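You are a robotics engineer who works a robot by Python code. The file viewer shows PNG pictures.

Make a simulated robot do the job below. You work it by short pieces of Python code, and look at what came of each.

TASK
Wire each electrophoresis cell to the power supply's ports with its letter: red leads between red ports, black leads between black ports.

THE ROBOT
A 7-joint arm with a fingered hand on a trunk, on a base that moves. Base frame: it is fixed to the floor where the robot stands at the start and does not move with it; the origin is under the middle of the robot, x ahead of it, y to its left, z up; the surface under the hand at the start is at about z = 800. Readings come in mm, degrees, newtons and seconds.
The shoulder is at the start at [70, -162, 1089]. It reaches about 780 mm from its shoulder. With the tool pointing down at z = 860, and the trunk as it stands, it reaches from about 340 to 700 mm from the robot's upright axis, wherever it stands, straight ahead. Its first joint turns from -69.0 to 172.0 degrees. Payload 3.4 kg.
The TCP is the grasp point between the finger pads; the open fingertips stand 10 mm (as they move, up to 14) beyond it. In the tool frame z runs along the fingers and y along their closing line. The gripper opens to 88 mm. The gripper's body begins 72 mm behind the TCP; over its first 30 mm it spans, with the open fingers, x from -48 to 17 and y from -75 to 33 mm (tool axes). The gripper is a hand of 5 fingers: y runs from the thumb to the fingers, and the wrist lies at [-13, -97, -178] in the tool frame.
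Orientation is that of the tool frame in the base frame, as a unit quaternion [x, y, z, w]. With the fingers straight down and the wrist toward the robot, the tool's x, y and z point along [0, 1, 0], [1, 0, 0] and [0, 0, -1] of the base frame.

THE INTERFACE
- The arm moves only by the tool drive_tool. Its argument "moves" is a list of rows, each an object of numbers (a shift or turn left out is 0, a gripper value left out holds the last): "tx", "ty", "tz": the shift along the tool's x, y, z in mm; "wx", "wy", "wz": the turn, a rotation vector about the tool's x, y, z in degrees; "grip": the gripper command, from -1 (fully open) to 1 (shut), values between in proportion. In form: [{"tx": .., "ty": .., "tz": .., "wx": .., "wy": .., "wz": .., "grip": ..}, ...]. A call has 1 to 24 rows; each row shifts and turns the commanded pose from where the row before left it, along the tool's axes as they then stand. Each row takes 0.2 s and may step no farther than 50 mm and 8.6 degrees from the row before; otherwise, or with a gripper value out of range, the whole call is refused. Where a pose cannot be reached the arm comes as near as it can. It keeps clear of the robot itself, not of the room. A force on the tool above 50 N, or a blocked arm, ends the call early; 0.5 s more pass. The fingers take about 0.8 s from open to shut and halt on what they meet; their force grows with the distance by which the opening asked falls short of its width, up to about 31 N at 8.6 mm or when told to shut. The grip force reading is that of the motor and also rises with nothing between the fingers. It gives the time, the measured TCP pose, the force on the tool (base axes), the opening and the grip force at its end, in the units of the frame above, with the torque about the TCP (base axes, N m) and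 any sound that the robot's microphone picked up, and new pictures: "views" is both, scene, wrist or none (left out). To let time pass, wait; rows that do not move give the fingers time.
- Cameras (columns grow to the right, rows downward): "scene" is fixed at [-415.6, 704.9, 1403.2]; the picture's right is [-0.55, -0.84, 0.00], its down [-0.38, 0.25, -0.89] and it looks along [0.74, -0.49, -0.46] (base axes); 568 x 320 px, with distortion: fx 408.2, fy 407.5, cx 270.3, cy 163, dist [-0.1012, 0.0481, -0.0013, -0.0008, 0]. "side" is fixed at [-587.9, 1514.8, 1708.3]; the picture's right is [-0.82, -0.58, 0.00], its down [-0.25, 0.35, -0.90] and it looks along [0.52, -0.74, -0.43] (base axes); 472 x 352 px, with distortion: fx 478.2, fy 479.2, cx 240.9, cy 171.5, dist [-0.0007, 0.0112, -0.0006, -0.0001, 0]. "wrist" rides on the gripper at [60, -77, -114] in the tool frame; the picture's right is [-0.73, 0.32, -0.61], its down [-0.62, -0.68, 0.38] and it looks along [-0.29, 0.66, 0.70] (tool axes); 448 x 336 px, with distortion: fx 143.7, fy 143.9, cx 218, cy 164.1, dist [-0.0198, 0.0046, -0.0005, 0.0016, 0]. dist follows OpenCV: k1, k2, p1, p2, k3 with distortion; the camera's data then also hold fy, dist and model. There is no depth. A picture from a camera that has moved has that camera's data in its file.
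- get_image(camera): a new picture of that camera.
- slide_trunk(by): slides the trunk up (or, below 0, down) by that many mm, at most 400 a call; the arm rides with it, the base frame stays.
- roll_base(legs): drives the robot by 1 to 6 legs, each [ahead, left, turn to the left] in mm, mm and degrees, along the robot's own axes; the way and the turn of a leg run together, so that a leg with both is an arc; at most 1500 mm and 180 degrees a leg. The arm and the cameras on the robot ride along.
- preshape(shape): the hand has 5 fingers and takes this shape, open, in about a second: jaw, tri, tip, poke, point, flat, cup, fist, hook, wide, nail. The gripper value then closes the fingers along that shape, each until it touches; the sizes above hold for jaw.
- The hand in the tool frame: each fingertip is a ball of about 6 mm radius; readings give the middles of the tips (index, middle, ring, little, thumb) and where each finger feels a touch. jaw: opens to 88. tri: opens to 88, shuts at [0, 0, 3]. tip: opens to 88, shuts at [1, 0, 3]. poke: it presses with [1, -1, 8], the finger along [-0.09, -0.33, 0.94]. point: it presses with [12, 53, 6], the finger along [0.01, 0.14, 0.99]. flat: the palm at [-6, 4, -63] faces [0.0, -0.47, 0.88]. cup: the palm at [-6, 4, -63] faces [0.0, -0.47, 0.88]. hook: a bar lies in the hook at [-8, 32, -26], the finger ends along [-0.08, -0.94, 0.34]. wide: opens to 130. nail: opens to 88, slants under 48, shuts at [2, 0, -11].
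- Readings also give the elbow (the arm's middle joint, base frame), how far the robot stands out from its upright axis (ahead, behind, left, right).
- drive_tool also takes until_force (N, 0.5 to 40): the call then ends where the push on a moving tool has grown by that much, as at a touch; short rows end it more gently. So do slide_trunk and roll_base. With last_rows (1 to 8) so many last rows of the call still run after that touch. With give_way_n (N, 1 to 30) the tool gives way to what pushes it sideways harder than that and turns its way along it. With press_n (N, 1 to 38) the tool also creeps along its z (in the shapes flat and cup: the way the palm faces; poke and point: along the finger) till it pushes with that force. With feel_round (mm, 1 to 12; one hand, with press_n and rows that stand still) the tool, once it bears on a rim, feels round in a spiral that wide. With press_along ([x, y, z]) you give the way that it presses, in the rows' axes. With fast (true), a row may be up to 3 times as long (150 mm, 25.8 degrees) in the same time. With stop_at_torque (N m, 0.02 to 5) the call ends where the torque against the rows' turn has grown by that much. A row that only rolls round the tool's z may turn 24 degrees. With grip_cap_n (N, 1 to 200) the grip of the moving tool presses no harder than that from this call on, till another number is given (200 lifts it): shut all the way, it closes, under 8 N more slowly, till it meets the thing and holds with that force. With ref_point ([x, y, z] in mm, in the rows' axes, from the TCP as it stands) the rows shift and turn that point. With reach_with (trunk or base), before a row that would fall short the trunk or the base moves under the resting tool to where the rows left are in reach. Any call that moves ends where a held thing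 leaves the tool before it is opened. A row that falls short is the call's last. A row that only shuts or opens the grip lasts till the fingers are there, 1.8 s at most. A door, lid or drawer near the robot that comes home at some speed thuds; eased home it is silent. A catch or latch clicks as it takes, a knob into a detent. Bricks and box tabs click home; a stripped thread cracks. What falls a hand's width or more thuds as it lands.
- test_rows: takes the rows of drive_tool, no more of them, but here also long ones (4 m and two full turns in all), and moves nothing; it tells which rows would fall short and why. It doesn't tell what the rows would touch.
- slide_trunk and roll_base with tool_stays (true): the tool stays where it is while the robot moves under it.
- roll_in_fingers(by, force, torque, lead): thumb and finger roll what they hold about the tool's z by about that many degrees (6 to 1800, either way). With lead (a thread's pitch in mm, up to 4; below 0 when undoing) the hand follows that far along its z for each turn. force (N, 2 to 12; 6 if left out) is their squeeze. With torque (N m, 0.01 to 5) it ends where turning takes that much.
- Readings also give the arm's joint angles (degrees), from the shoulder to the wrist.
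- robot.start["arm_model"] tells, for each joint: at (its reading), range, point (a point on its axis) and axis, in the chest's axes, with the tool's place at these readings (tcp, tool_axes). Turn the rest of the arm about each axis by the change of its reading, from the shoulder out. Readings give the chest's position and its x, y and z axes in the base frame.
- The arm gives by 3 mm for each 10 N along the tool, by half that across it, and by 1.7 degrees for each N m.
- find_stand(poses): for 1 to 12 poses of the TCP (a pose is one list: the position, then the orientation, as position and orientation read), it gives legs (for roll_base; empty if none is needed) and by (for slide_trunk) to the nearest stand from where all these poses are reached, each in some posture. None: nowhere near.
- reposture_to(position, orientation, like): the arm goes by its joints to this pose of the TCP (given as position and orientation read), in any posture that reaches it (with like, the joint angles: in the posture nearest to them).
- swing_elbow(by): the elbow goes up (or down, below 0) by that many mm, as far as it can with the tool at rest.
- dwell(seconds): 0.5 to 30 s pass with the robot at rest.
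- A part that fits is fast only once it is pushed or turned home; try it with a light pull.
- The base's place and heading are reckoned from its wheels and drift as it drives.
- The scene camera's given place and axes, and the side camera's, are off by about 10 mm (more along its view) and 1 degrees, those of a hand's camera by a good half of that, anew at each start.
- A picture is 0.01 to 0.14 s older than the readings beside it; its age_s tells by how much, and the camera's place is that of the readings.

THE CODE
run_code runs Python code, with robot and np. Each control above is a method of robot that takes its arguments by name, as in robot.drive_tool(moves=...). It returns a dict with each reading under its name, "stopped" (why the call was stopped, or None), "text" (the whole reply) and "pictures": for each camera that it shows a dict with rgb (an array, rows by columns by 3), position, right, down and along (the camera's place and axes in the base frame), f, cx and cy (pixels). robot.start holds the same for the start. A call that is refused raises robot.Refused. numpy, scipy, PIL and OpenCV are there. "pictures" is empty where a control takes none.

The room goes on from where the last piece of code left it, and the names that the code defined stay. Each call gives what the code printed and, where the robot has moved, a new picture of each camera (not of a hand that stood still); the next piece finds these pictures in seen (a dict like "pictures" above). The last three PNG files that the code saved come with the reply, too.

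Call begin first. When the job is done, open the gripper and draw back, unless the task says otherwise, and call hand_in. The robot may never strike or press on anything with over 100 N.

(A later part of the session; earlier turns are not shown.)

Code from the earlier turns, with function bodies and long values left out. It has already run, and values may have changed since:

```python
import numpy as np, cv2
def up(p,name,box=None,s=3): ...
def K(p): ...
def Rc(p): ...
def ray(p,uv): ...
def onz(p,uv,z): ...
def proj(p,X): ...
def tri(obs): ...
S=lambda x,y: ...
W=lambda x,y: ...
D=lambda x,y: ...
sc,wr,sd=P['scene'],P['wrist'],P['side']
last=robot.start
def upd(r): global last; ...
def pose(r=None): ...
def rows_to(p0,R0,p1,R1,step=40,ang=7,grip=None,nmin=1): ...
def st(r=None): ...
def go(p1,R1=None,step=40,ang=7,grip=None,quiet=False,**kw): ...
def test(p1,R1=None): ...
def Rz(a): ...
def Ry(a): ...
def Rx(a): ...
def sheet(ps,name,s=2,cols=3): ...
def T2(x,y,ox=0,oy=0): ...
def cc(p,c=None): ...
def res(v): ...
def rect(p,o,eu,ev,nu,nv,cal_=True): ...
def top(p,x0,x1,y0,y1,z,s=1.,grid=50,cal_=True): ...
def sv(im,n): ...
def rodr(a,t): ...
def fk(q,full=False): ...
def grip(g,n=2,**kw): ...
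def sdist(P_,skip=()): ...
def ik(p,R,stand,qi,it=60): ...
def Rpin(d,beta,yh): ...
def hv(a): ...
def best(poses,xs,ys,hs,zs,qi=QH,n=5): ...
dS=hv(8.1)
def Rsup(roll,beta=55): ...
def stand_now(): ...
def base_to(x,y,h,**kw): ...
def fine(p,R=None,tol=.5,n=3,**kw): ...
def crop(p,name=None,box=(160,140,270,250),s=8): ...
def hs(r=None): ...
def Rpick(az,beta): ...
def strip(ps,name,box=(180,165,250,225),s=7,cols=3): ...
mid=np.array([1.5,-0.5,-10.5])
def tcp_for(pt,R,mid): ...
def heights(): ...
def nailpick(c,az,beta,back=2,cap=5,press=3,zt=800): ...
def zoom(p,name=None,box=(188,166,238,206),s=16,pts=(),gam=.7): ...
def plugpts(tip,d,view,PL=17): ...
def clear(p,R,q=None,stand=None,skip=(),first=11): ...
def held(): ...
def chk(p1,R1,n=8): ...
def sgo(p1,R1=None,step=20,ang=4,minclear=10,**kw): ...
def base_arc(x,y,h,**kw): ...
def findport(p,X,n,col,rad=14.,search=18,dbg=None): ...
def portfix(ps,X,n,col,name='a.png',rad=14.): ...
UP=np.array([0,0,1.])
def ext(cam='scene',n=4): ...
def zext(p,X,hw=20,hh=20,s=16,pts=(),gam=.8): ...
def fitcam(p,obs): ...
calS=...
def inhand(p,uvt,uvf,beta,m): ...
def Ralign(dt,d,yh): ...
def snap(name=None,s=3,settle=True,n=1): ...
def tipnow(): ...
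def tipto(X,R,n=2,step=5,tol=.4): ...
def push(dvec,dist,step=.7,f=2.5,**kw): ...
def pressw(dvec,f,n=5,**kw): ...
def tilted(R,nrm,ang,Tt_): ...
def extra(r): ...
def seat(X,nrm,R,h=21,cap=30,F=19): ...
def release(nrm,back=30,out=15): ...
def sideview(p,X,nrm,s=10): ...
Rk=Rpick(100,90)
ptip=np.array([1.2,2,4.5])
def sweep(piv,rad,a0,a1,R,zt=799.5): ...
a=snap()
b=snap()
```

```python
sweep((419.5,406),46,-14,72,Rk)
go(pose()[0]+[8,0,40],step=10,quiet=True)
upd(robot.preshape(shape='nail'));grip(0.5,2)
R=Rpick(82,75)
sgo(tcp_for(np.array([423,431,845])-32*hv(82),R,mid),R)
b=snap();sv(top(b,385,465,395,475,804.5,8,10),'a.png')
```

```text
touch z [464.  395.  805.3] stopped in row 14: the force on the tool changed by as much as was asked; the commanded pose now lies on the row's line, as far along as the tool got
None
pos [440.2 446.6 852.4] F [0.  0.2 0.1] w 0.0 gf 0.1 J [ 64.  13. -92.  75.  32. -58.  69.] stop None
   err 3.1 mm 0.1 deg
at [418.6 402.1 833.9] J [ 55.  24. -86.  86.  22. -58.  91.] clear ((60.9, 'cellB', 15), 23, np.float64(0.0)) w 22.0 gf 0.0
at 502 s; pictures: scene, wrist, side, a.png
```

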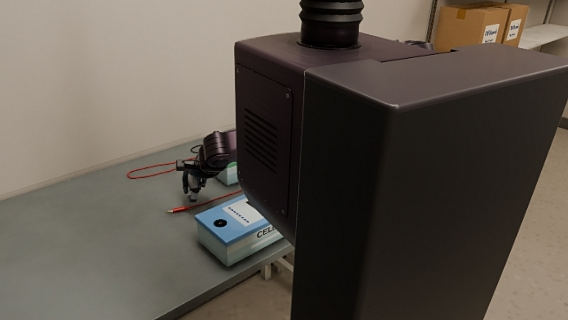

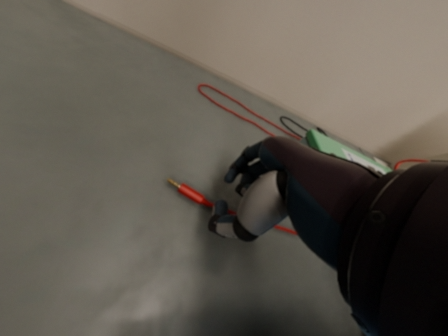

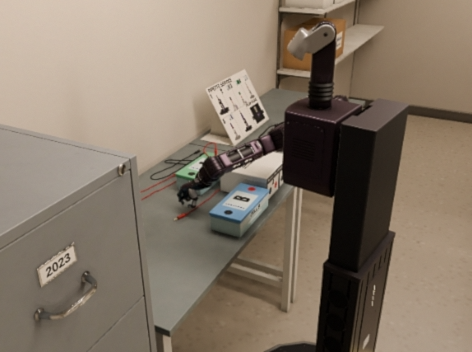

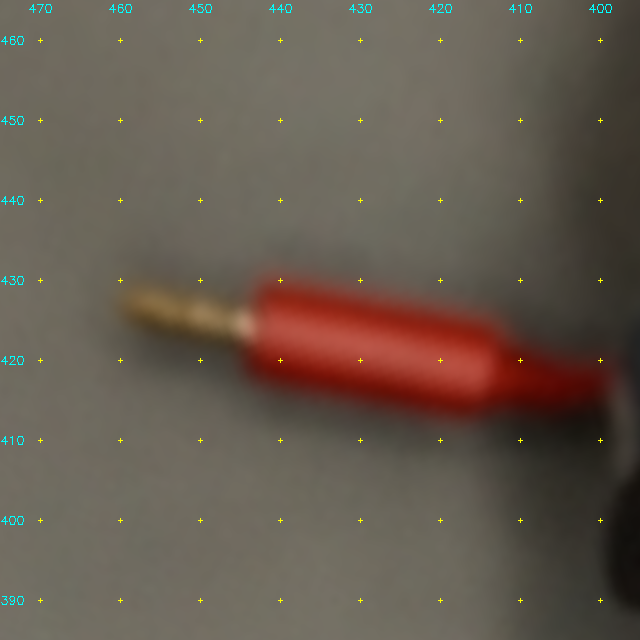

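```python
mid=np.array([2.3,-1.2,-10.5])
nailpick((421.3,428),80,75,back=4)
grip(1,3,grip_cap_n=16);hs()
ref=snap(settle=False)
go(pose()[0]+[0,0,10],step=3,quiet=True);hs();now=snap()
sv(np.hstack([zoom(ref,s=14),zoom(now,s=14)]),'a.png')
SF0=np.array([220.6,171.8,0]);sdir=-hv(98.1)
SP={k:SF0+sdir*s_+[0,0,836] for k,s_ in dict(Ab=33,Ar=88,Bb=150,Br=205).items()}
for k,uv in dict(Ab=(875,445),Ar=(933,416),Bb=(1000,381),Br=(1050,355)).items():
    o,d=ray(cc(sc,calS),S(*uv));SP[k]=o+d*((SF0-o)@dS)/(d@dS);print(k,SP[k])
for roll in (35,50,65):
    R=Rsup(roll,80);p=tcp_for(SP['Ar']-dS*18,R,mid);print(roll,clear(p,R))
    best([(p,R),(p-dS*90,R)],[-400,-300,-200],[150,300,450],[-30,0],[1150,1280],n=3)
```

```text
approach err [0.6 1.2 2.1]
pos [421.1 424.2 793.3] F [-0.5 -0.9  2.6] w 22.2 gf 0.1 J [ 51.  18. -85.  76.  17. -54.  93.] stop stopped in row 17: the force on the tool changed by as much as was asked; the commanded pose now lies on the row's line, as far along as the tool got
   err 6.1 mm 0.3 deg
  w 22.6 gf 0.1 tips [[2.4, 16.9, -10.9], [-6.1, -3.3, -39.4], [2.2, -17.2, -11.3]] touch [[-2.1, 13.6, -5.2], None, None, None, [-2.0, -17.3, -6.0]] F [-0.05, -0.51, 2.33] pos [421.6, 424.3, 792.9] 
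[804.1, 829.4, 832.4, 835.1, 804.3]
  w 7.7 gf 4.7 tips [[2.8, 8.3, -10.6], [-7.2, -1.7, -47.1], [2.3, -12.7, -12.3]] touch [[3.1, 5.3, -11.1], None, None, None, [1.6, -8.4, -10.0]] F [-0.33, 0.05, 2.54] pos [421.4, 423.4, 794.2] 
[805.2, 837.8, 838.9, 841.7, 806.6]
  w 7.7 gf 5.2 tips [[2.8, 8.3, -10.6], [-7.6, -2.0, -47.8], [2.3, -12.7, -12.3]] touch [[3.4, 5.1, -9.9], None, None, None, [1.2, -7.9, -9.4]] F [-0.97, 0.52, 3.2] pos [421.4, 423.4, 794.2] 
  w 6.8 gf 16.0 tips [[3.2, 7.1, -10.5], [-5.9, -2.9, -48.7], [1.6, -11.3, -12.1]] touch [[2.2, 5.1, -11.2], None, None, None, [1.8, -8.6, -11.9]] F [-0.5, 0.12, 2.71] pos [421.8, 423.1, 793.9] 
  w 6.1 gf 7.0 tips [[3.1, 7.5, -10.2], [-5.9, -2.9, -48.7], [1.8, -11.9, -11.5]] touch [[3.3, 4.8, -10.1], None, None, None, [1.4, -7.7, -11.3]] F [0.3, -0.2, -0.2] pos [422.8, 425.4, 803.1] 
Ab [225.6 137.  837.8]
Ar [233.3  82.6 837.2]
Bb [242.9  15.3 837.7]
Br [250.5 -38.6 838. ]
35 (18.0, 'ps', 14)
(np.float64(33.8), (-300, 450, 0, 1280), (18.0, 'ps', 14), [array([  66.,   50., -109.,   56.,   96.,  -43.,   95.]), array([  67.,   66., -113.,   80.,   81.,  -37.,  110.])])
(np.float64(31.5), (-200, 450, 0, 1280), (18.0, 'ps', 14), [array([  66.,   67., -113.,   85.,   75.,  -38.,  116.]), array([  62.,   80., -115.,   99.,   61.,  -33.,  126.])])
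(np.float64(31.3), (-200, 450, -30, 1280), (18.0, 'ps', 14), [array([  69.,   26., -108.,   62.,   80.,  -50.,  101.]), array([  69.,   43., -111.,   85.,   69.,  -47.,  112.])])
50 (16.4, 'ps', 14)
(np.float64(37.6), (-300, 300, 0, 1280), (16.4, 'ps', 14), [array([  64.,   45., -103.,   67.,   97.,  -43.,  107.]), array([  63.,   59., -108.,   91.,   81.,  -37.,  123.])])
(np.float64(31.2), (-200, 450, 0, 1280), (16.4, 'ps', 14), [array([  63.,   66., -110.,   72.,  114.,  -37.,   80.]), array([  61.,   79., -116.,   87.,  109.,  -29.,   81.])])
(np.float64(31.1), (-200, 300, -30, 1280), (16.4, 'ps', 14), [array([  65.,   20., -105.,   72.,   84.,  -50.,  112.]), array([  64.,   35., -108.,   95.,   71.,  -48.,  125.])])
65 (16.4, 'ps', 14)
(np.float64(39.8), (-300, 150, 0, 1280), (16.4, 'ps', 14), [array([ 58.,  33., -94.,  67., 100., -41., 111.]), array([  55.,   46., -100.,   92.,   81.,  -33.,  132.])])
(np.float64(34.7), (-200, 300, 0, 1280), (16.4, 'ps', 14), [array([  57.,   59., -103.,   84.,  113.,  -34.,   93.]), array([  56.,   70., -112.,  100.,  105.,  -23.,   97.])])
(np.float64(31.7), (-300, 300, 0, 1280), (16.4, 'ps', 14), [array([ 57.,  43., -94.,  53., 122., -49.,  80.]), array([  56.,   59., -102.,   80.,  117.,  -36.,   88.])])
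at 514 s; pictures: scene, wrist, side, a.png
```

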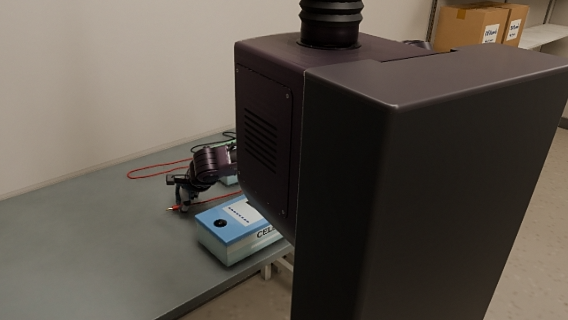

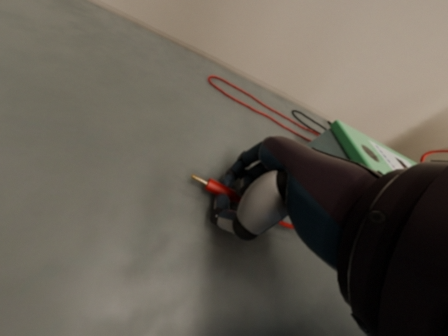

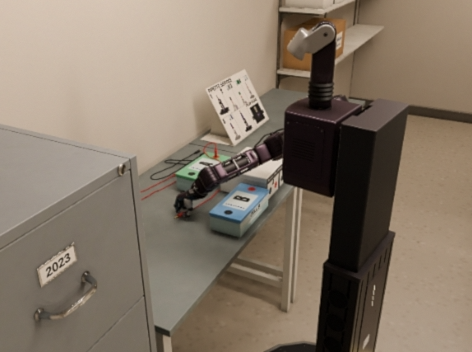

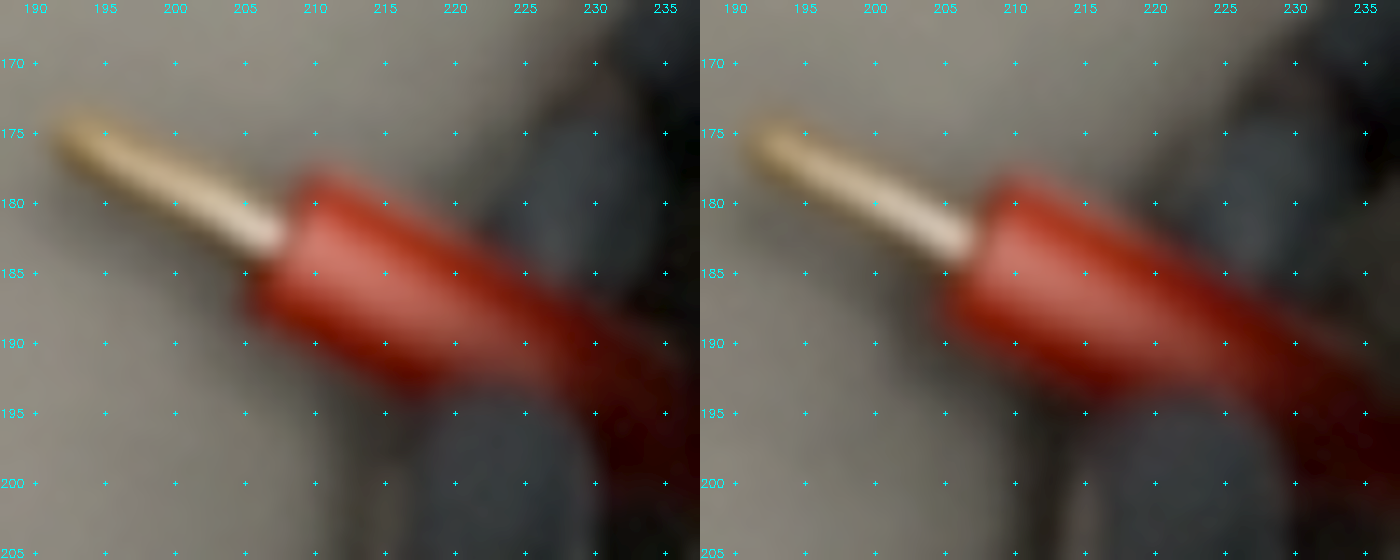

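```python
T0,d0,inf=inhand(ref,(191.3,175.0),(207.8,183.3),75,(2.2,-1.6,-10.8));print(T0,d0.round(3).tolist(),inf)
sgo([420,400,900],step=10)
sgo([430,330,975],Rpin(hv(50),75,hv(-40)-0.3*UP),step=12)
upd(robot.slide_trunk(by=50,tool_stays=True))
base_arc(-300,320,0)
a=snap()
Rs=Rsup(45,75)
sgo([150,170,965],Rs,step=12,ang=3)
b=snap('b.png');hs()
sv(np.hstack([zoom(a,s=14),zoom(b,s=14)]),'a.png')
```

```text
[38.4 -4.5 -0.4] [0.965, -0.048, 0.259] {'yaw': -2.7, 'pin': 17.7, 'front': 20.1, 'off': -1.3}
at [420.  398.6 901.1] J [ 59.  27. -81.  96.  27. -68.  89.] clear ((50.4, 'cellB', 15), 16, np.float64(0.0)) w 6.1 gf 7.0
pos [430.9 329.7 972.1] F [-0.3 -0.5  0.7] w 6.1 gf 6.7 J [ 76.  33. -84.  94.  55. -81. 110.] stop None
   err 3.1 mm 0.4 deg
at [430.9 329.7 972.1] J [ 76.  33. -84.  94.  55. -81. 110.] clear ((129.1, 'cellB', 15), 7, np.float64(0.0)) w 6.1 gf 6.7
base [-300.7, 324.0, -0.0] None tcp [257.0, 248.8, 973.3] w 6.1
at [149.6 169.6 964.9] J [ 67.  58. -88. 114.  66. -66. 150.] clear ((125.9, 'ps', 14), 7, np.float64(0.0)) w 6.1 gf 7.5
  w 6.1 gf 7.4 tips [[3.1, 7.5, -10.2], [-5.9, -2.9, -48.7], [1.8, -11.9, -11.5]] touch [[3.3, 5.0, -9.8], None, None, None, [2.9, -8.5, -12.1]] F [0.66, -0.14, 0.0] pos [149.7, 169.6, 964.9]
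at 528 s; pictures: scene, wrist, side, b.png, a.png
```

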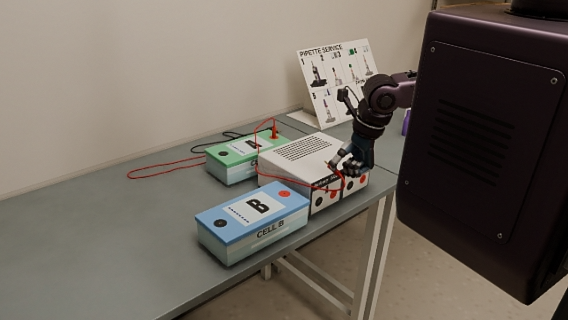

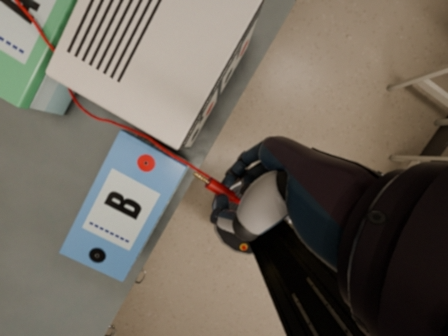

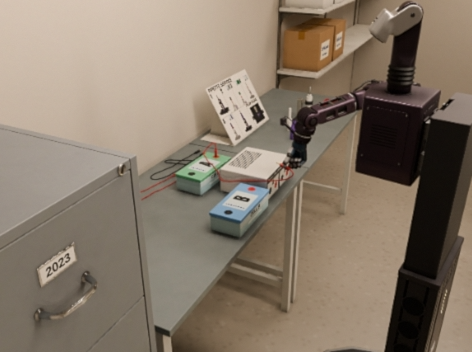

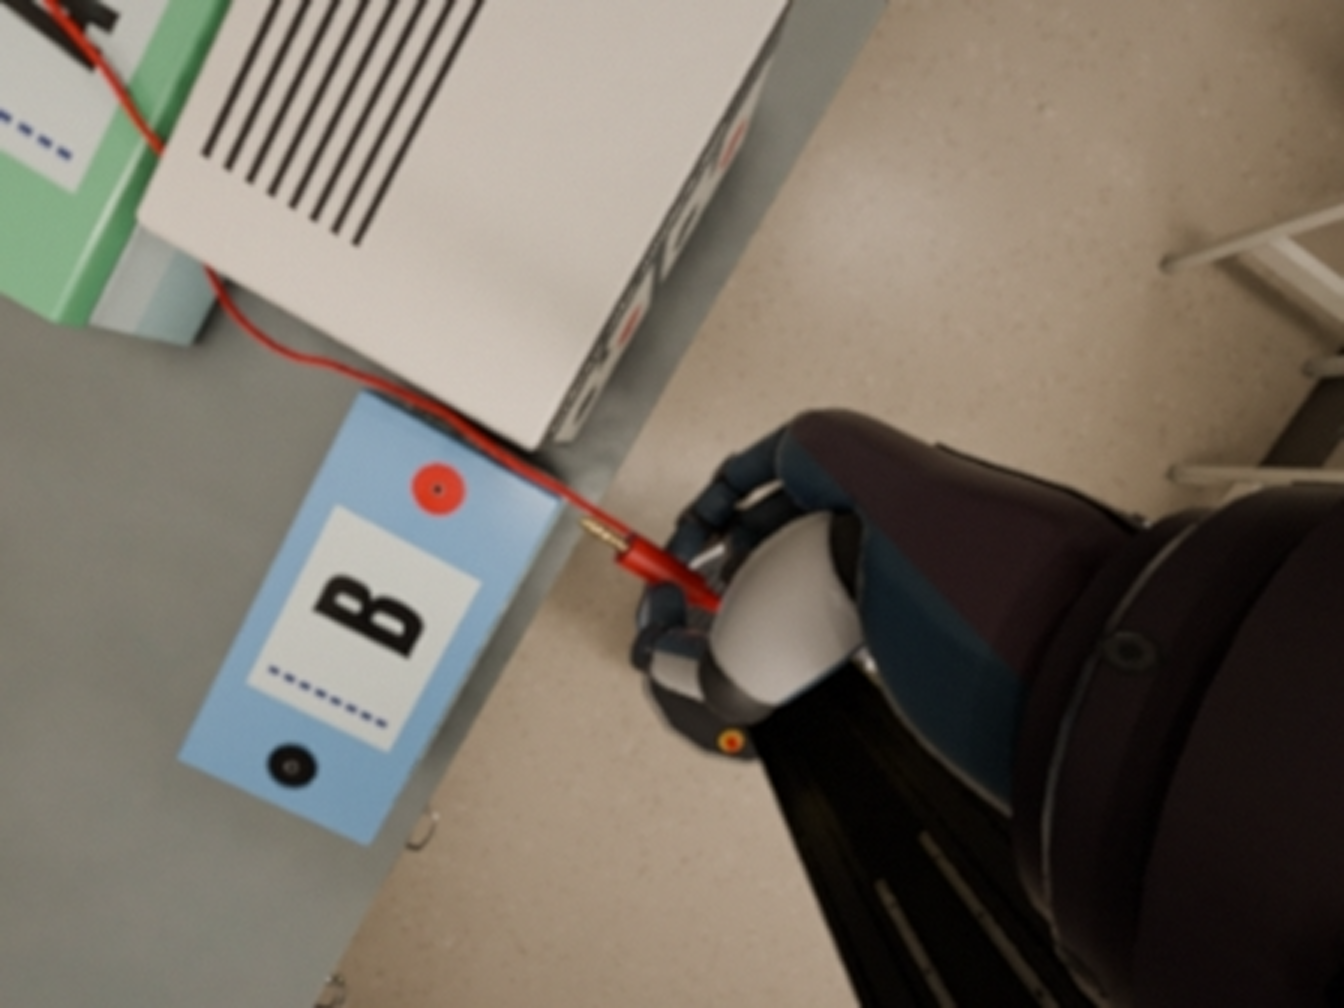

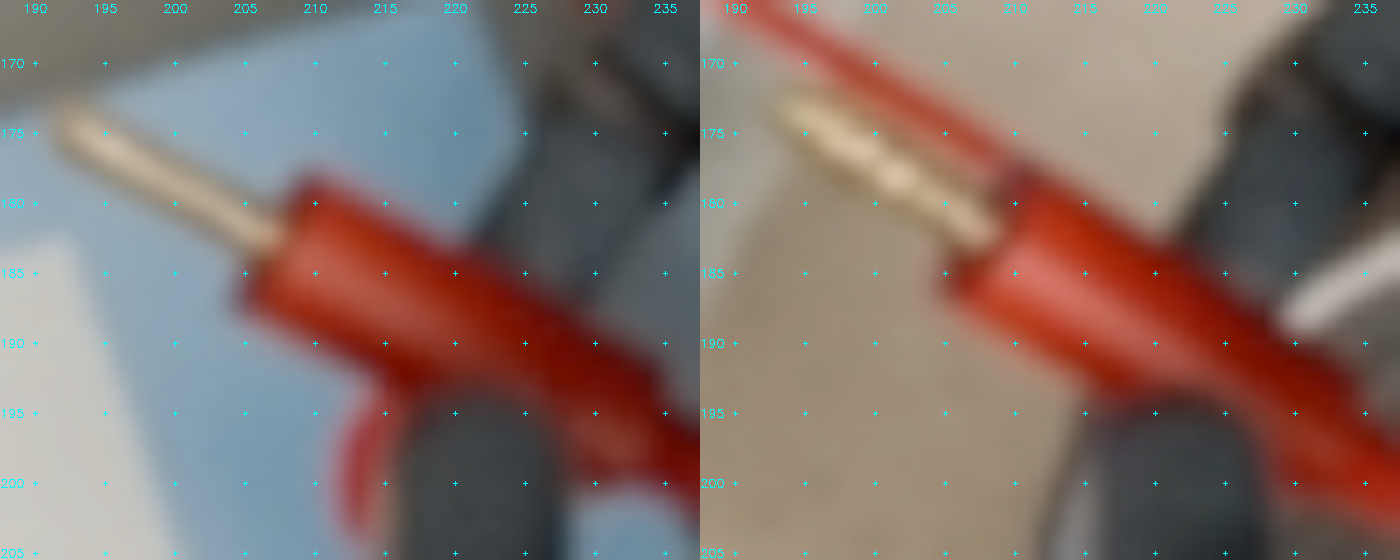

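```python
upd(robot.slide_trunk(by=160));hs()
sgo([165,150,1200],Rsup(55,75),step=10,ang=3)
base_arc(-400,320,0)
b=snap('b.png');hs()
```

```text
w 6.0 gf 7.1 tips [[2.7, 7.5, -11.1], [-5.9, -2.9, -48.7], [2.9, -12.8, -10.8]] touch [[1.9, 3.3, -10.1], None, None, None, [3.2, -8.2, -9.7]] F [-0.4, 0.5, -0.3] pos [149.4, 169.4, 1125.2] 
at [ 165.6  152.1 1200.1] J [ 71.  64. -80. 112.  85. -66. 138.] clear ((295.0, 'ps', 14), 17, np.float64(0.0)) w 5.6 gf 7.1
base [-398.5, 319.4, -0.2] None tcp [64.3, 146.6, 1200.8] w 5.5
  w 5.5 gf 7.6 tips [[3.5, 8.3, -10.5], [-5.9, -2.9, -48.7], [1.7, -11.9, -11.7]] touch [[1.7, 3.5, -9.6], None, None, None, [1.6, -7.7, -10.9]] F [0.62, -0.25, -0.45] pos [66.6, 147.4, 1200.8]
at 538 s; pictures: scene, wrist, side, b.png
```

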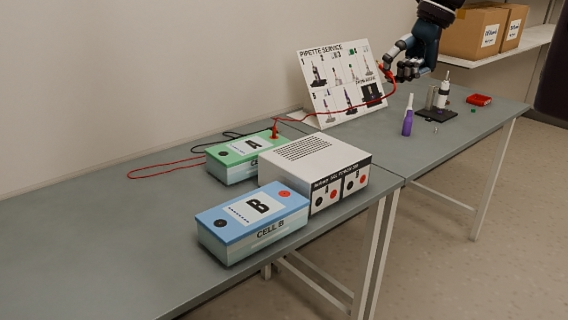

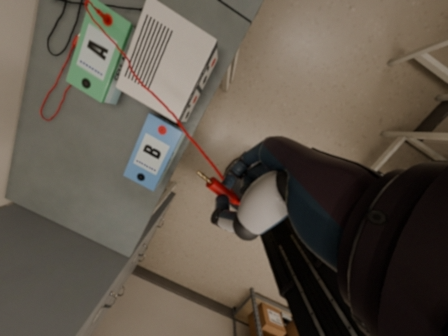

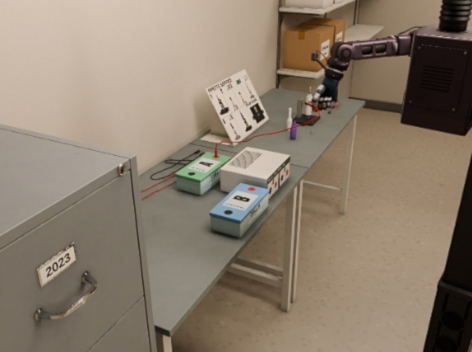

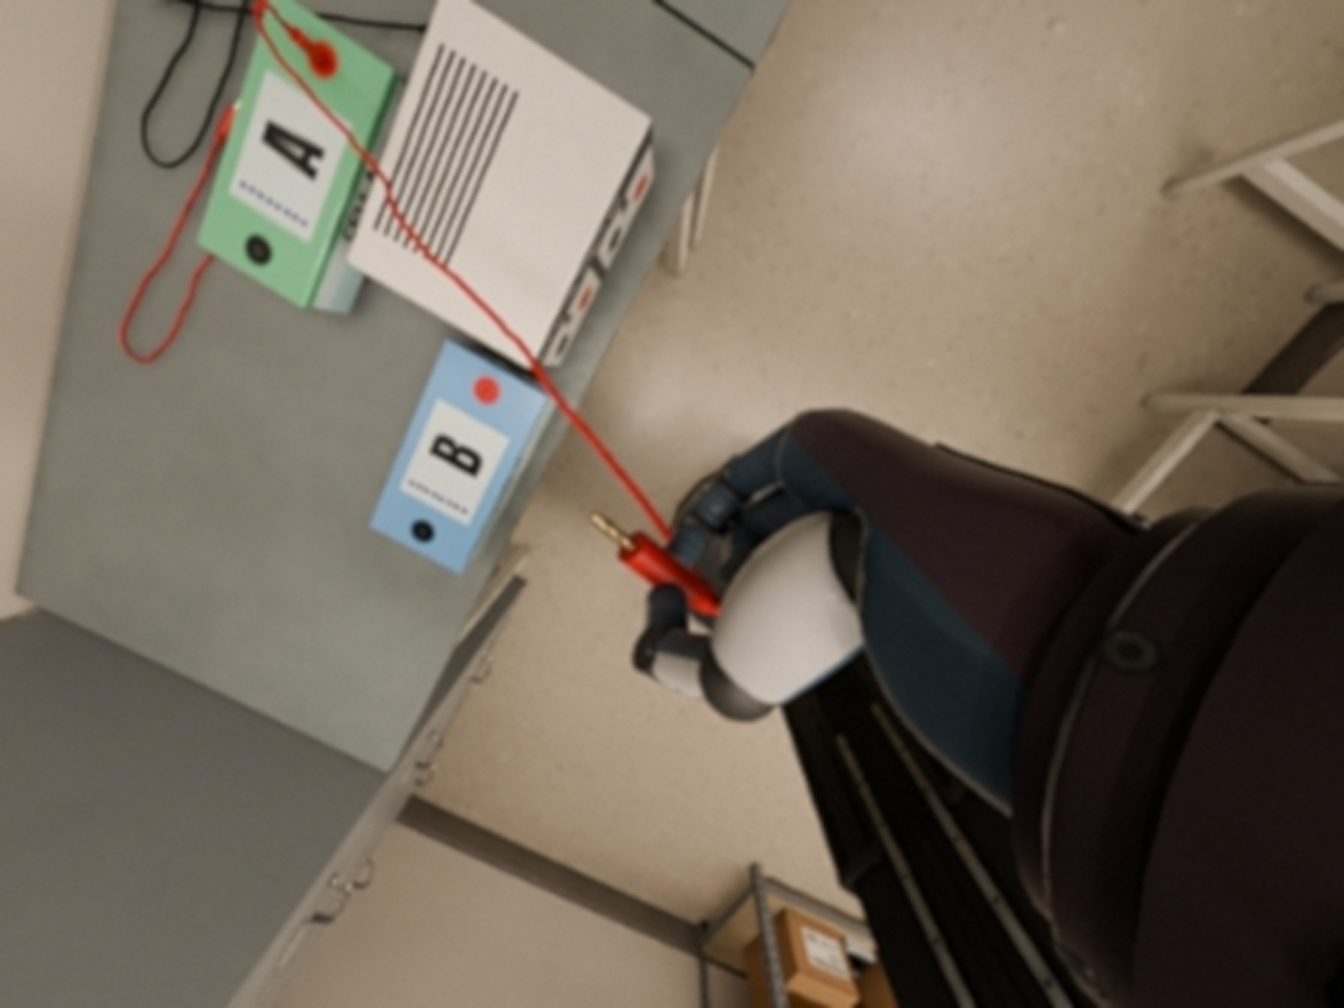

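```python
sgo([110,25,1130],Rsup(55,75),step=10,ang=3)
upd(robot.slide_trunk(by=-150));hs()
base_arc(-320,300,0,tool_stays=True)
Rs=Rsup(45,85)
sgo([115,25,900],Rs,step=8,ang=3)
sgo([130,68,850],Rs,step=8,ang=3)
b=snap('b.png');hs()
e=ext();sv(np.hstack([zoom(b,s=14),zext(cc(e,calS),[190,70,860],35,28,10)]),'a.png')
```

```text
at [ 110.4   25.3 1131.2] J [ 63.  64. -78.  81.  96. -62. 104.] clear ((307.8, 'ps', 14), 16, np.float64(0.0)) w 5.6 gf 7.3
  w 5.6 gf 7.1 tips [[3.1, 7.4, -10.2], [-5.9, -2.9, -48.7], [3.1, -11.6, -10.9]] touch [[3.1, 3.5, -9.5], None, None, None, [3.4, -8.2, -10.0]] F [-0.3, 0.3, 0.4] pos [111.1, 25.1, 982.7] 
base [-322.6, 297.7, 0.1] None tcp [110.0, 22.7, 982.0] w 5.5
at [113.8  27.3 901.5] J [ 56.  64. -84.  93.  80. -59. 113.] clear ((134.3, 'ps', 14), 25, np.float64(0.0)) w 5.6 gf 7.0
at [130.2  67.1 847.3] J [ 52.  54. -85.  84.  75. -55. 116.] clear ((86.2, 'ps', 17), 23, np.float64(0.0)) w 5.4 gf 7.4
  w 5.4 gf 7.4 tips [[3.1, 7.4, -10.2], [-5.9, -2.9, -48.7], [2.3, -11.8, -11.0]] touch [[3.2, 3.9, -10.0], None, None, None, [2.6, -8.2, -10.0]] F [-0.2, 0.05, -0.08] pos [130.0, 66.8, 847.6]
at 552 s; pictures: scene, wrist, side, b.png, a.png
```

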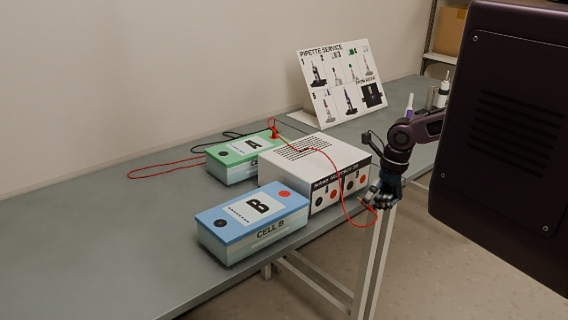

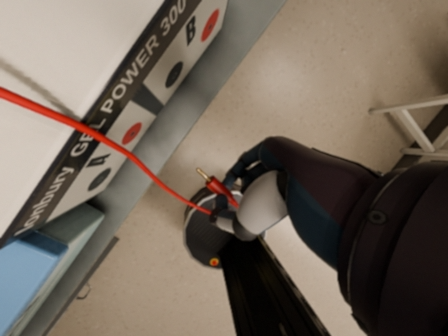

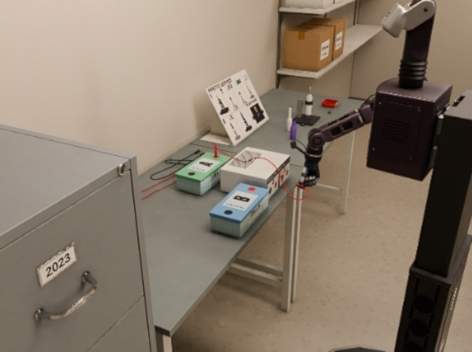

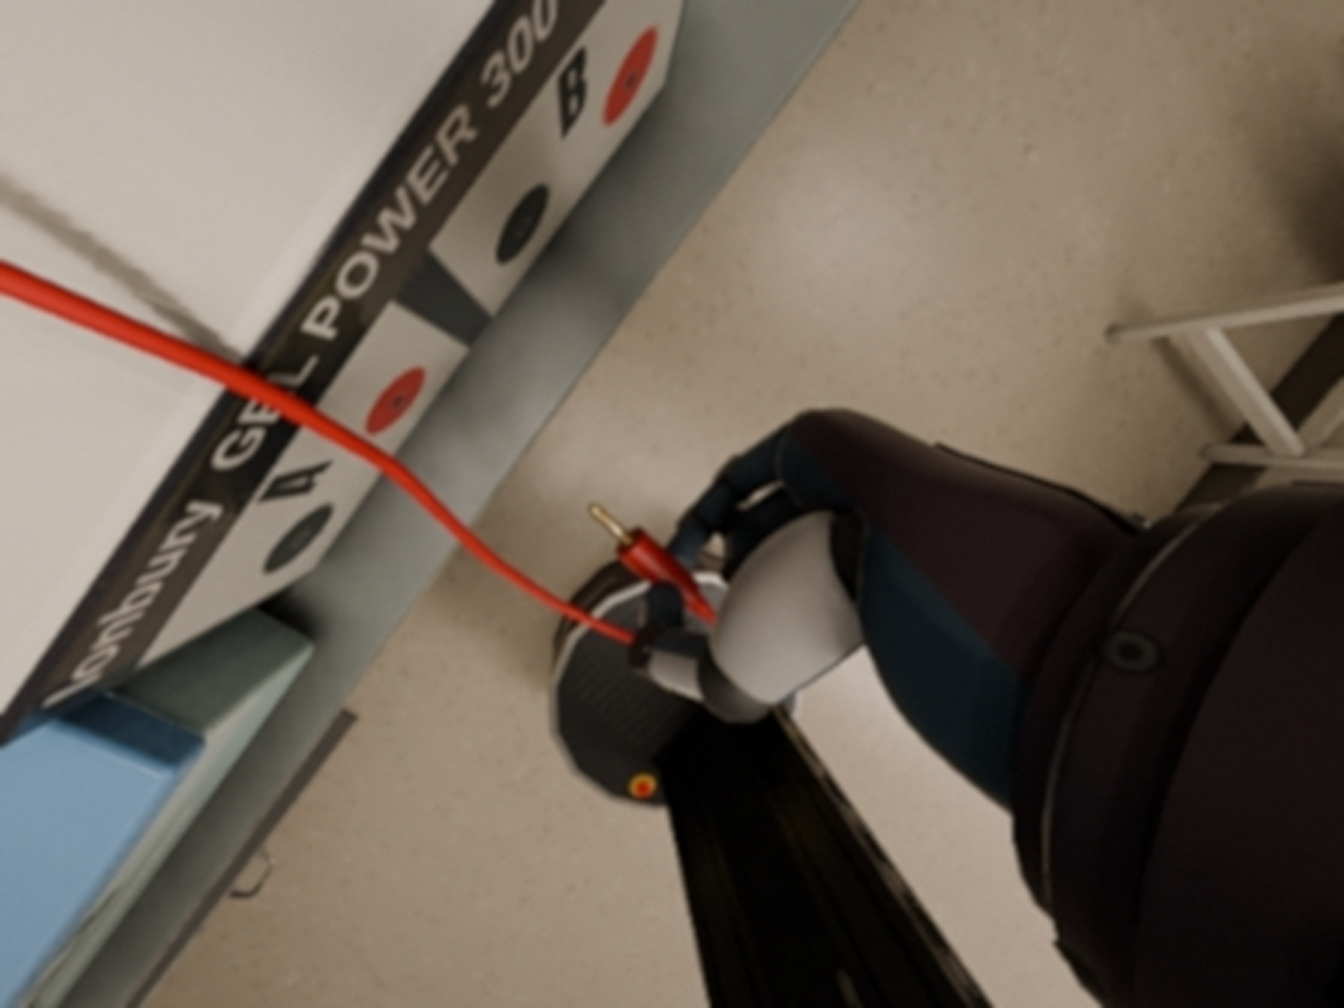

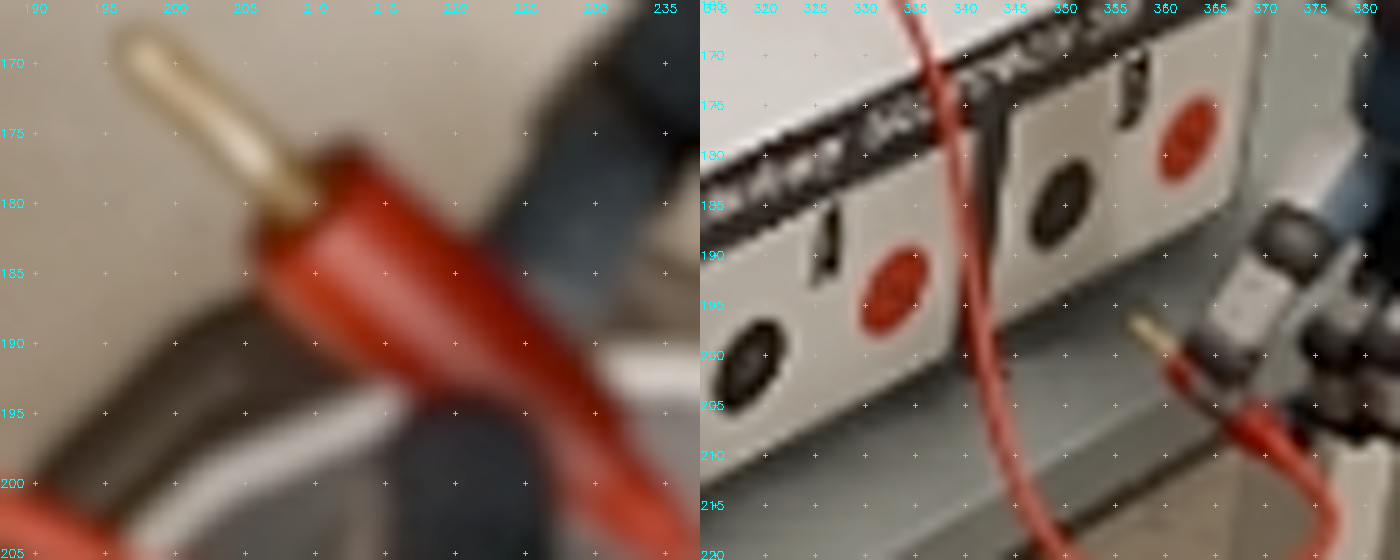

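```python
NS=-dS
v=[b]
sgo([95,55,850],Rs,step=8);v.append(snap())
sgo([150,55,850],Rs,step=8);v.append(snap())
XP=portfix(v,SP['Ar'],NS,'r','b.png')
XQ=portfix(v,SP['Br'],NS,'r',None)
print('dir',np.degrees(np.arctan2(*(XP-XQ)[1::-1])))
w=v[-1];e=ext()
sv(np.hstack([zoom(w,s=14,box=(188,160,238,205)),zext(cc(e,calS),[200,65,850],25,21,15)]),'a.png')
```

```text
at [ 96.4  55.  851.2] J [ 50.  60. -88.  92.  73. -52. 120.] clear ((86.6, 'ps', 17), 27, np.float64(0.0)) w 5.5 gf 7.2
at [149.9  55.9 849. ] J [ 53.  52. -85.  78.  79. -56. 111.] clear ((79.4, 'ps', 14), 28, np.float64(0.0)) w 5.5 gf 7.4
  on plane [233.   85.  842.3] r 13.4 n 74 res 0.16
  on plane [232.9  85.2 841.1] r 12.8 n 90 res 0.09
  on plane [233.   84.5 842.9] r 13.6 n 90 res 0.26
  triangulated [233.6  85.6 839.9] [0.1 0.  0.1]
  on plane [249.9 -33.8 842.9] r 13.4 n 90 res 0.21
  on plane [249.9 -33.8 842.4] r 13.2 n 51 res 0.05
  on plane [249.6 -32.2 845.6] r 13.6 n 90 res 0.23
  triangulated [250.8 -34.6 840.9] [0.3 0.1 0.2]
dir 98.15773459261759
at 556 s; pictures: scene, wrist, side, b.png, a.png
```

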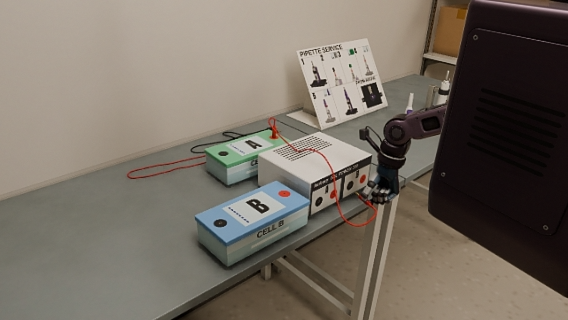

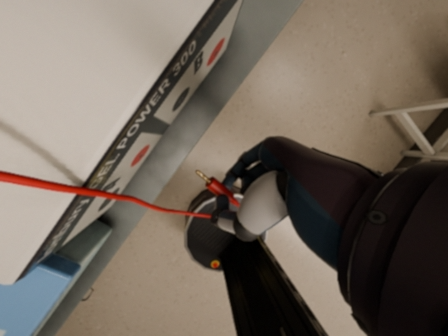

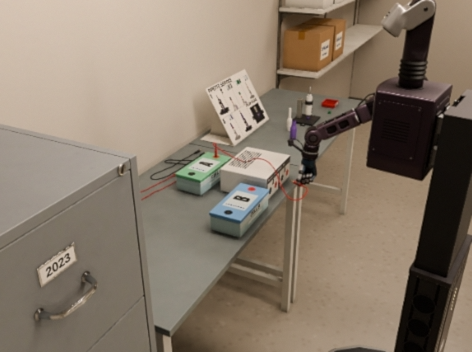

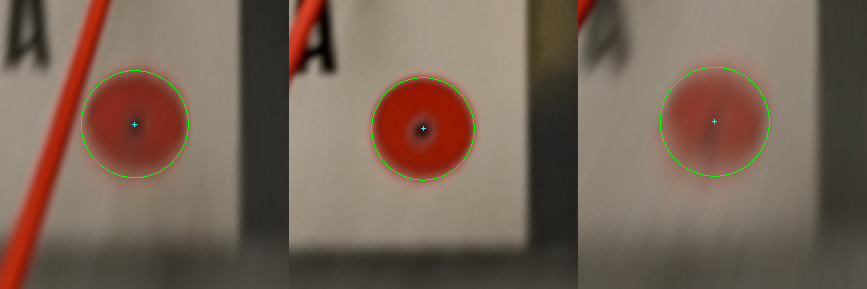

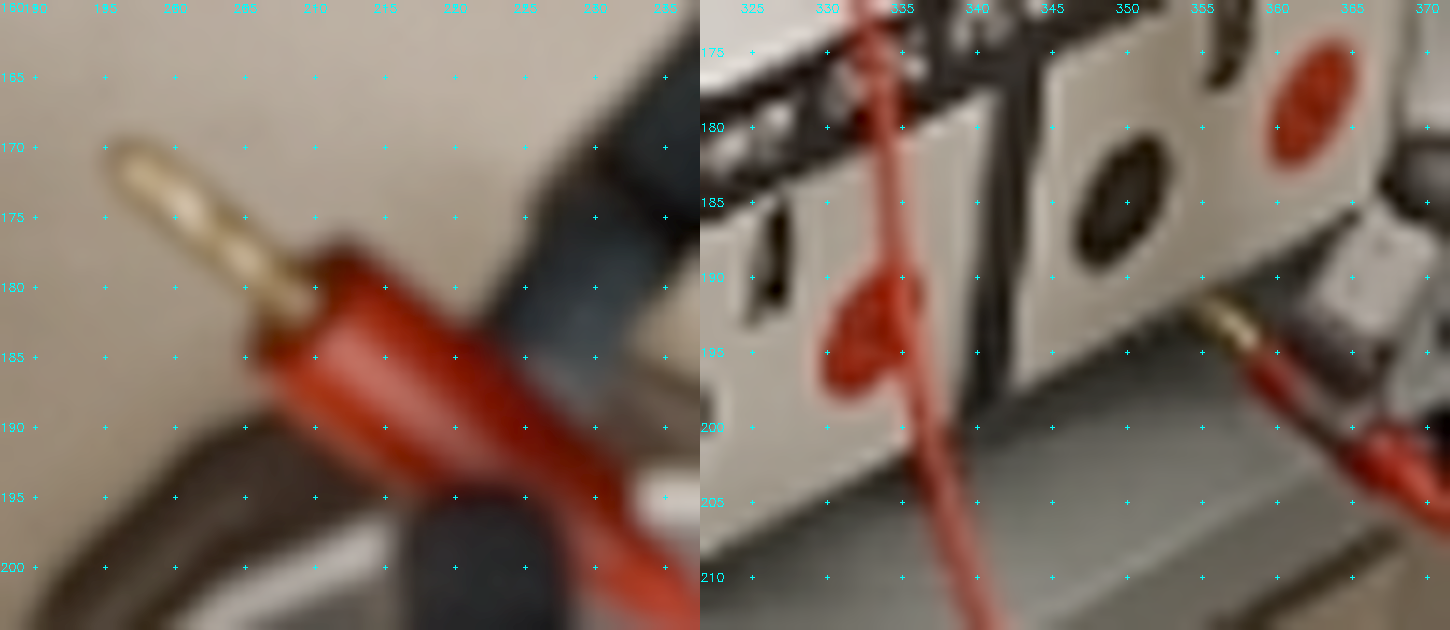

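```python
SUV=dict(Ab=(318.2,201.0),Ar=(332.9,193.7),Bb=(349.7,185.0),Br=(362.2,178.5))
def tie(e,c,X,uv):
    q=cc(e,c);o,d=ray(q,uv);v=X-o;q['position']=o+(v-d*(v@d));return q
qs=tie(e,calS,XP,SUV['Ar']);print(proj(qs,XQ))
Tw,er=tri([(cc(w),(195.4,170.3)),(qs,(354.7,191.5))]);print(Tw,er,'tool',w['R'].T@(Tw-w['tcp']))
for be in (80,84,88,92):
    T_,d,inf=inhand(w,(195.4,170.3),(209.3,181.7),be,(2.8,-2.2,-9.8));Tw=w['R']@T_+w['tcp'];dw=w['R']@d;print(be,T_,inf,proj(qs,[Tw,Tw-17.5*dw,Tw-47.5*dw]).tolist())
```

```text
[[362.  178.4]]
[187.7  55.5 861.5] [0.1 0.1] tool [39.6 -4.1 -9.9]
80 [37.7  1.3 -2.2] {'yaw': 8.8, 'pin': 17.4, 'front': 18.4, 'off': -2.4} [[354.18093008452274, 195.0450790399833], [359.53670596290425, 197.0518583324908], [369.0237702886858, 200.60613510503435]]
84 [38.3 -0.4 -4.7] {'yaw': 6.0, 'pin': 17.3, 'front': 18.6, 'off': -2.4} [[354.32785826634847, 193.92167448675193], [359.6079689110045, 196.46828886467145], [368.9493368579087, 200.9741428454442]]
88 [38.9 -2.2 -7.1] {'yaw': 3.1, 'pin': 17.2, 'front': 18.9, 'off': -2.4} [[354.4779299297962, 192.77313238176401], [359.6426442440521, 195.84785363199123], [368.7660607811358, 201.28090747128843]]
92 [39.6 -4.  -9.7] {'yaw': 0.3, 'pin': 17.3, 'front': 19.5, 'off': -2.4} [[354.63276921330134, 191.58693046764577], [359.6429223589613, 195.171150045072], [368.4777277065248, 201.4943726787739]]
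at 556 s; pictures: none, as the robot has not moved
```

```python
Tt,dt,_=inhand(w,(195.4,170.3),(209.3,181.7),92,(2.8,-2.2,-9.8))
def yroll(roll): return -hv(98.1)*np.cos(np.radians(roll))-UP*np.sin(np.radians(roll))
Rs=Ralign([np.sin(np.radians(88)),0,np.cos(np.radians(88))],dS,yroll(42))
print(chk(XP+dS*7-Rs@Tt,Rs))
sgo(XP-dS*22+sdir*10-Rs@Tt,Rs,step=6,ang=2,minclear=5)
sgo(XP-dS*7-Rs@Tt,Rs,step=4,ang=2,minclear=5)
def look2(XP,key):
    w=snap();e=ext();qs=tie(e,calS,XP,SUV[key]);Tw=w['R']@Tt+w['tcp']
    print('tip-port (along,right,up)',np.array([dS,sdir,UP])@(Tw-XP),'pred',proj(cc(w),[Tw,XP]).tolist(),proj(qs,Tw).tolist())
    sv(np.hstack([zoom(w,s=14,box=(178,155,238,200),pts=proj(cc(w),[Tw,XP])),zext(qs,XP-dS*20,21,15,21,pts=proj(qs,[Tw,XP]))]),'a.png')
    return w,qs
w,qs=look2(XP,'Ar');hs()
```

```text
((16.9, 'ps', 14), 24, np.float64(0.0))
at [174.1  70.2 829. ] J [ 54.  43. -86.  66.  78. -58. 107.] clear ((45.5, 'ps', 14), 26, np.float64(0.0)) w 5.5 gf 7.0
at [185.9  84.3 826.9] J [ 55.  40. -86.  63.  78. -59. 107.] clear ((30.7, 'ps', 14), 23, np.float64(0.0)) w 5.5 gf 6.7
tip-port (along,right,up) [-7.7 -0.8 -0.3] pred [[195.40756896577858, 170.30675900285758], [189.08782103792453, 164.48175089346796]] [[334.93916023063565, 195.17964052816876]]
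  w 5.5 gf 7.5 tips [[3.1, 7.4, -10.2], [-5.9, -2.9, -48.7], [1.5, -11.7, -11.5]] touch [[2.2, 3.6, -10.2], None, None, None, [2.3, -7.4, -11.7]] F [-0.17, -0.4, -0.08] pos [185.9, 84.4, 826.9]
at 560 s; pictures: scene, wrist, side, a.png
```

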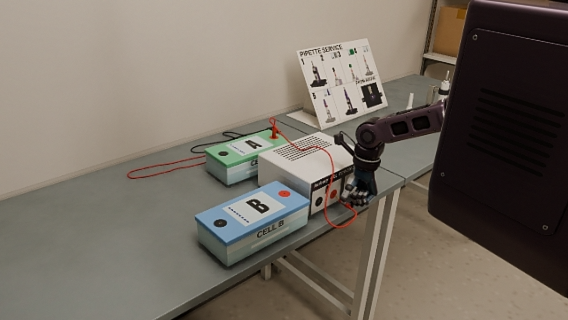

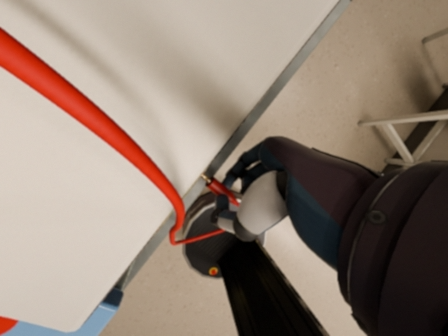

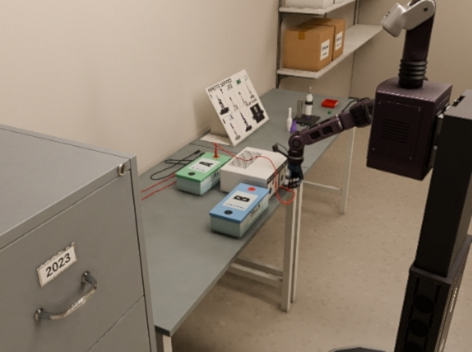

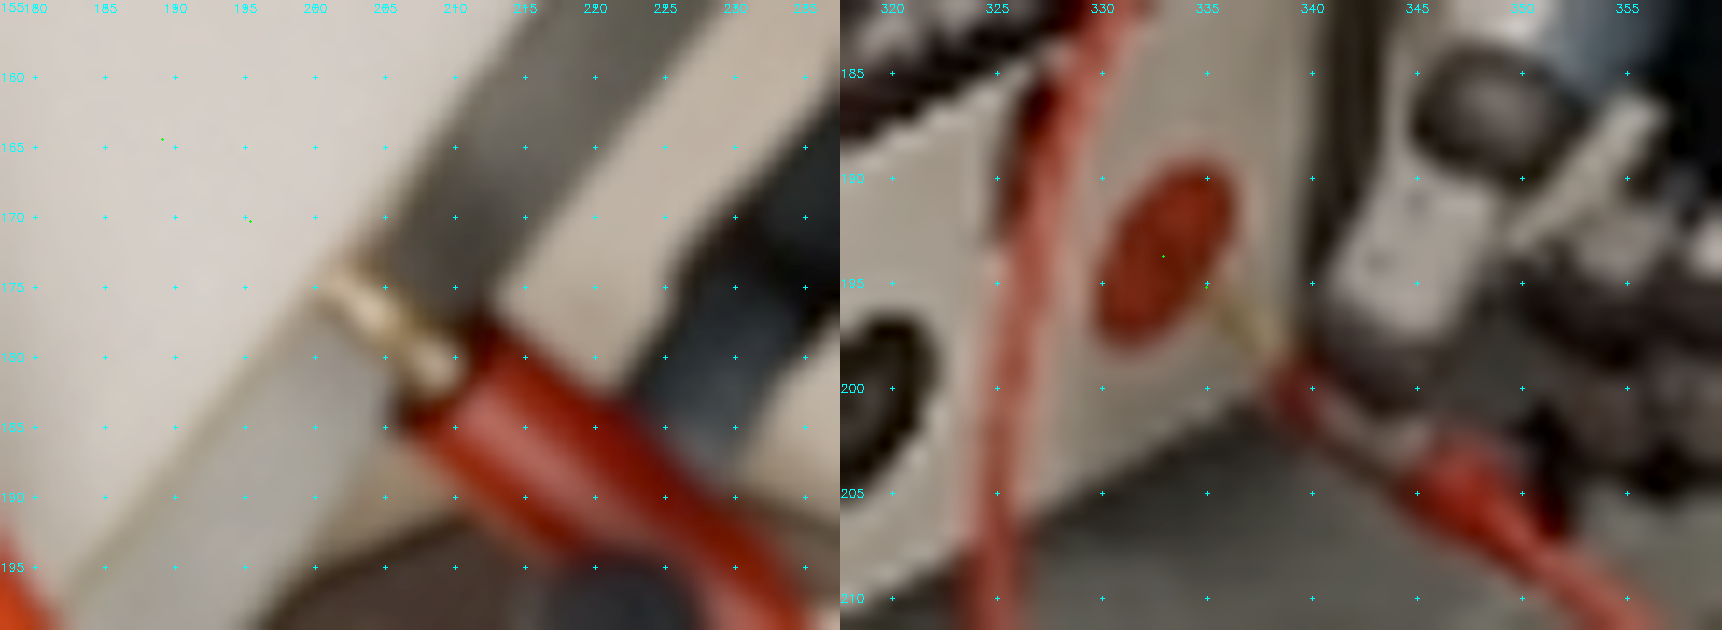

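```python
def shift(v,step=2):
    v=np.array(v,float);R=pose()[1];n=max(1,int(np.ceil(np.linalg.norm(v)/step)));t=R.T@v/n
    return upd(robot.drive_tool(moves=[dict(tx=float(t[0]),ty=float(t[1]),tz=float(t[2]))]*n))
BS=np.array([dS,sdir,UP])
shift(sdir*.6+UP*.2)
r=push(dS,16,.6,2);print(r['stopped'],'tip',BS@(tipnow()-XP));hs()
w,qs=look2(XP,'Ar')
```

```text
stopped in row 20: the force on the tool changed by as much as was asked; the commanded pose now lies on the row's line, as far along as the tool got tip [2.4 1.9 0.6]
  w 6.2 gf 7.5 tips [[3.1, 7.4, -10.2], [-5.9, -2.9, -48.7], [1.5, -11.7, -11.5]] touch [[2.1, 4.3, -10.2], None, None, None, [2.8, -8.6, -11.3]] F [-1.6, -0.6, -0.2] pos [196.8, 82.9, 829.6] 
tip-port (along,right,up) [ 3.3  0.2 -0.3] pred [[195.4078802723155, 170.29967945089035], [198.1347315676016, 172.67299843741768]] [[331.9969761081198, 193.27185281080256]]
at 565 s; pictures: scene, wrist, side, a.png
```

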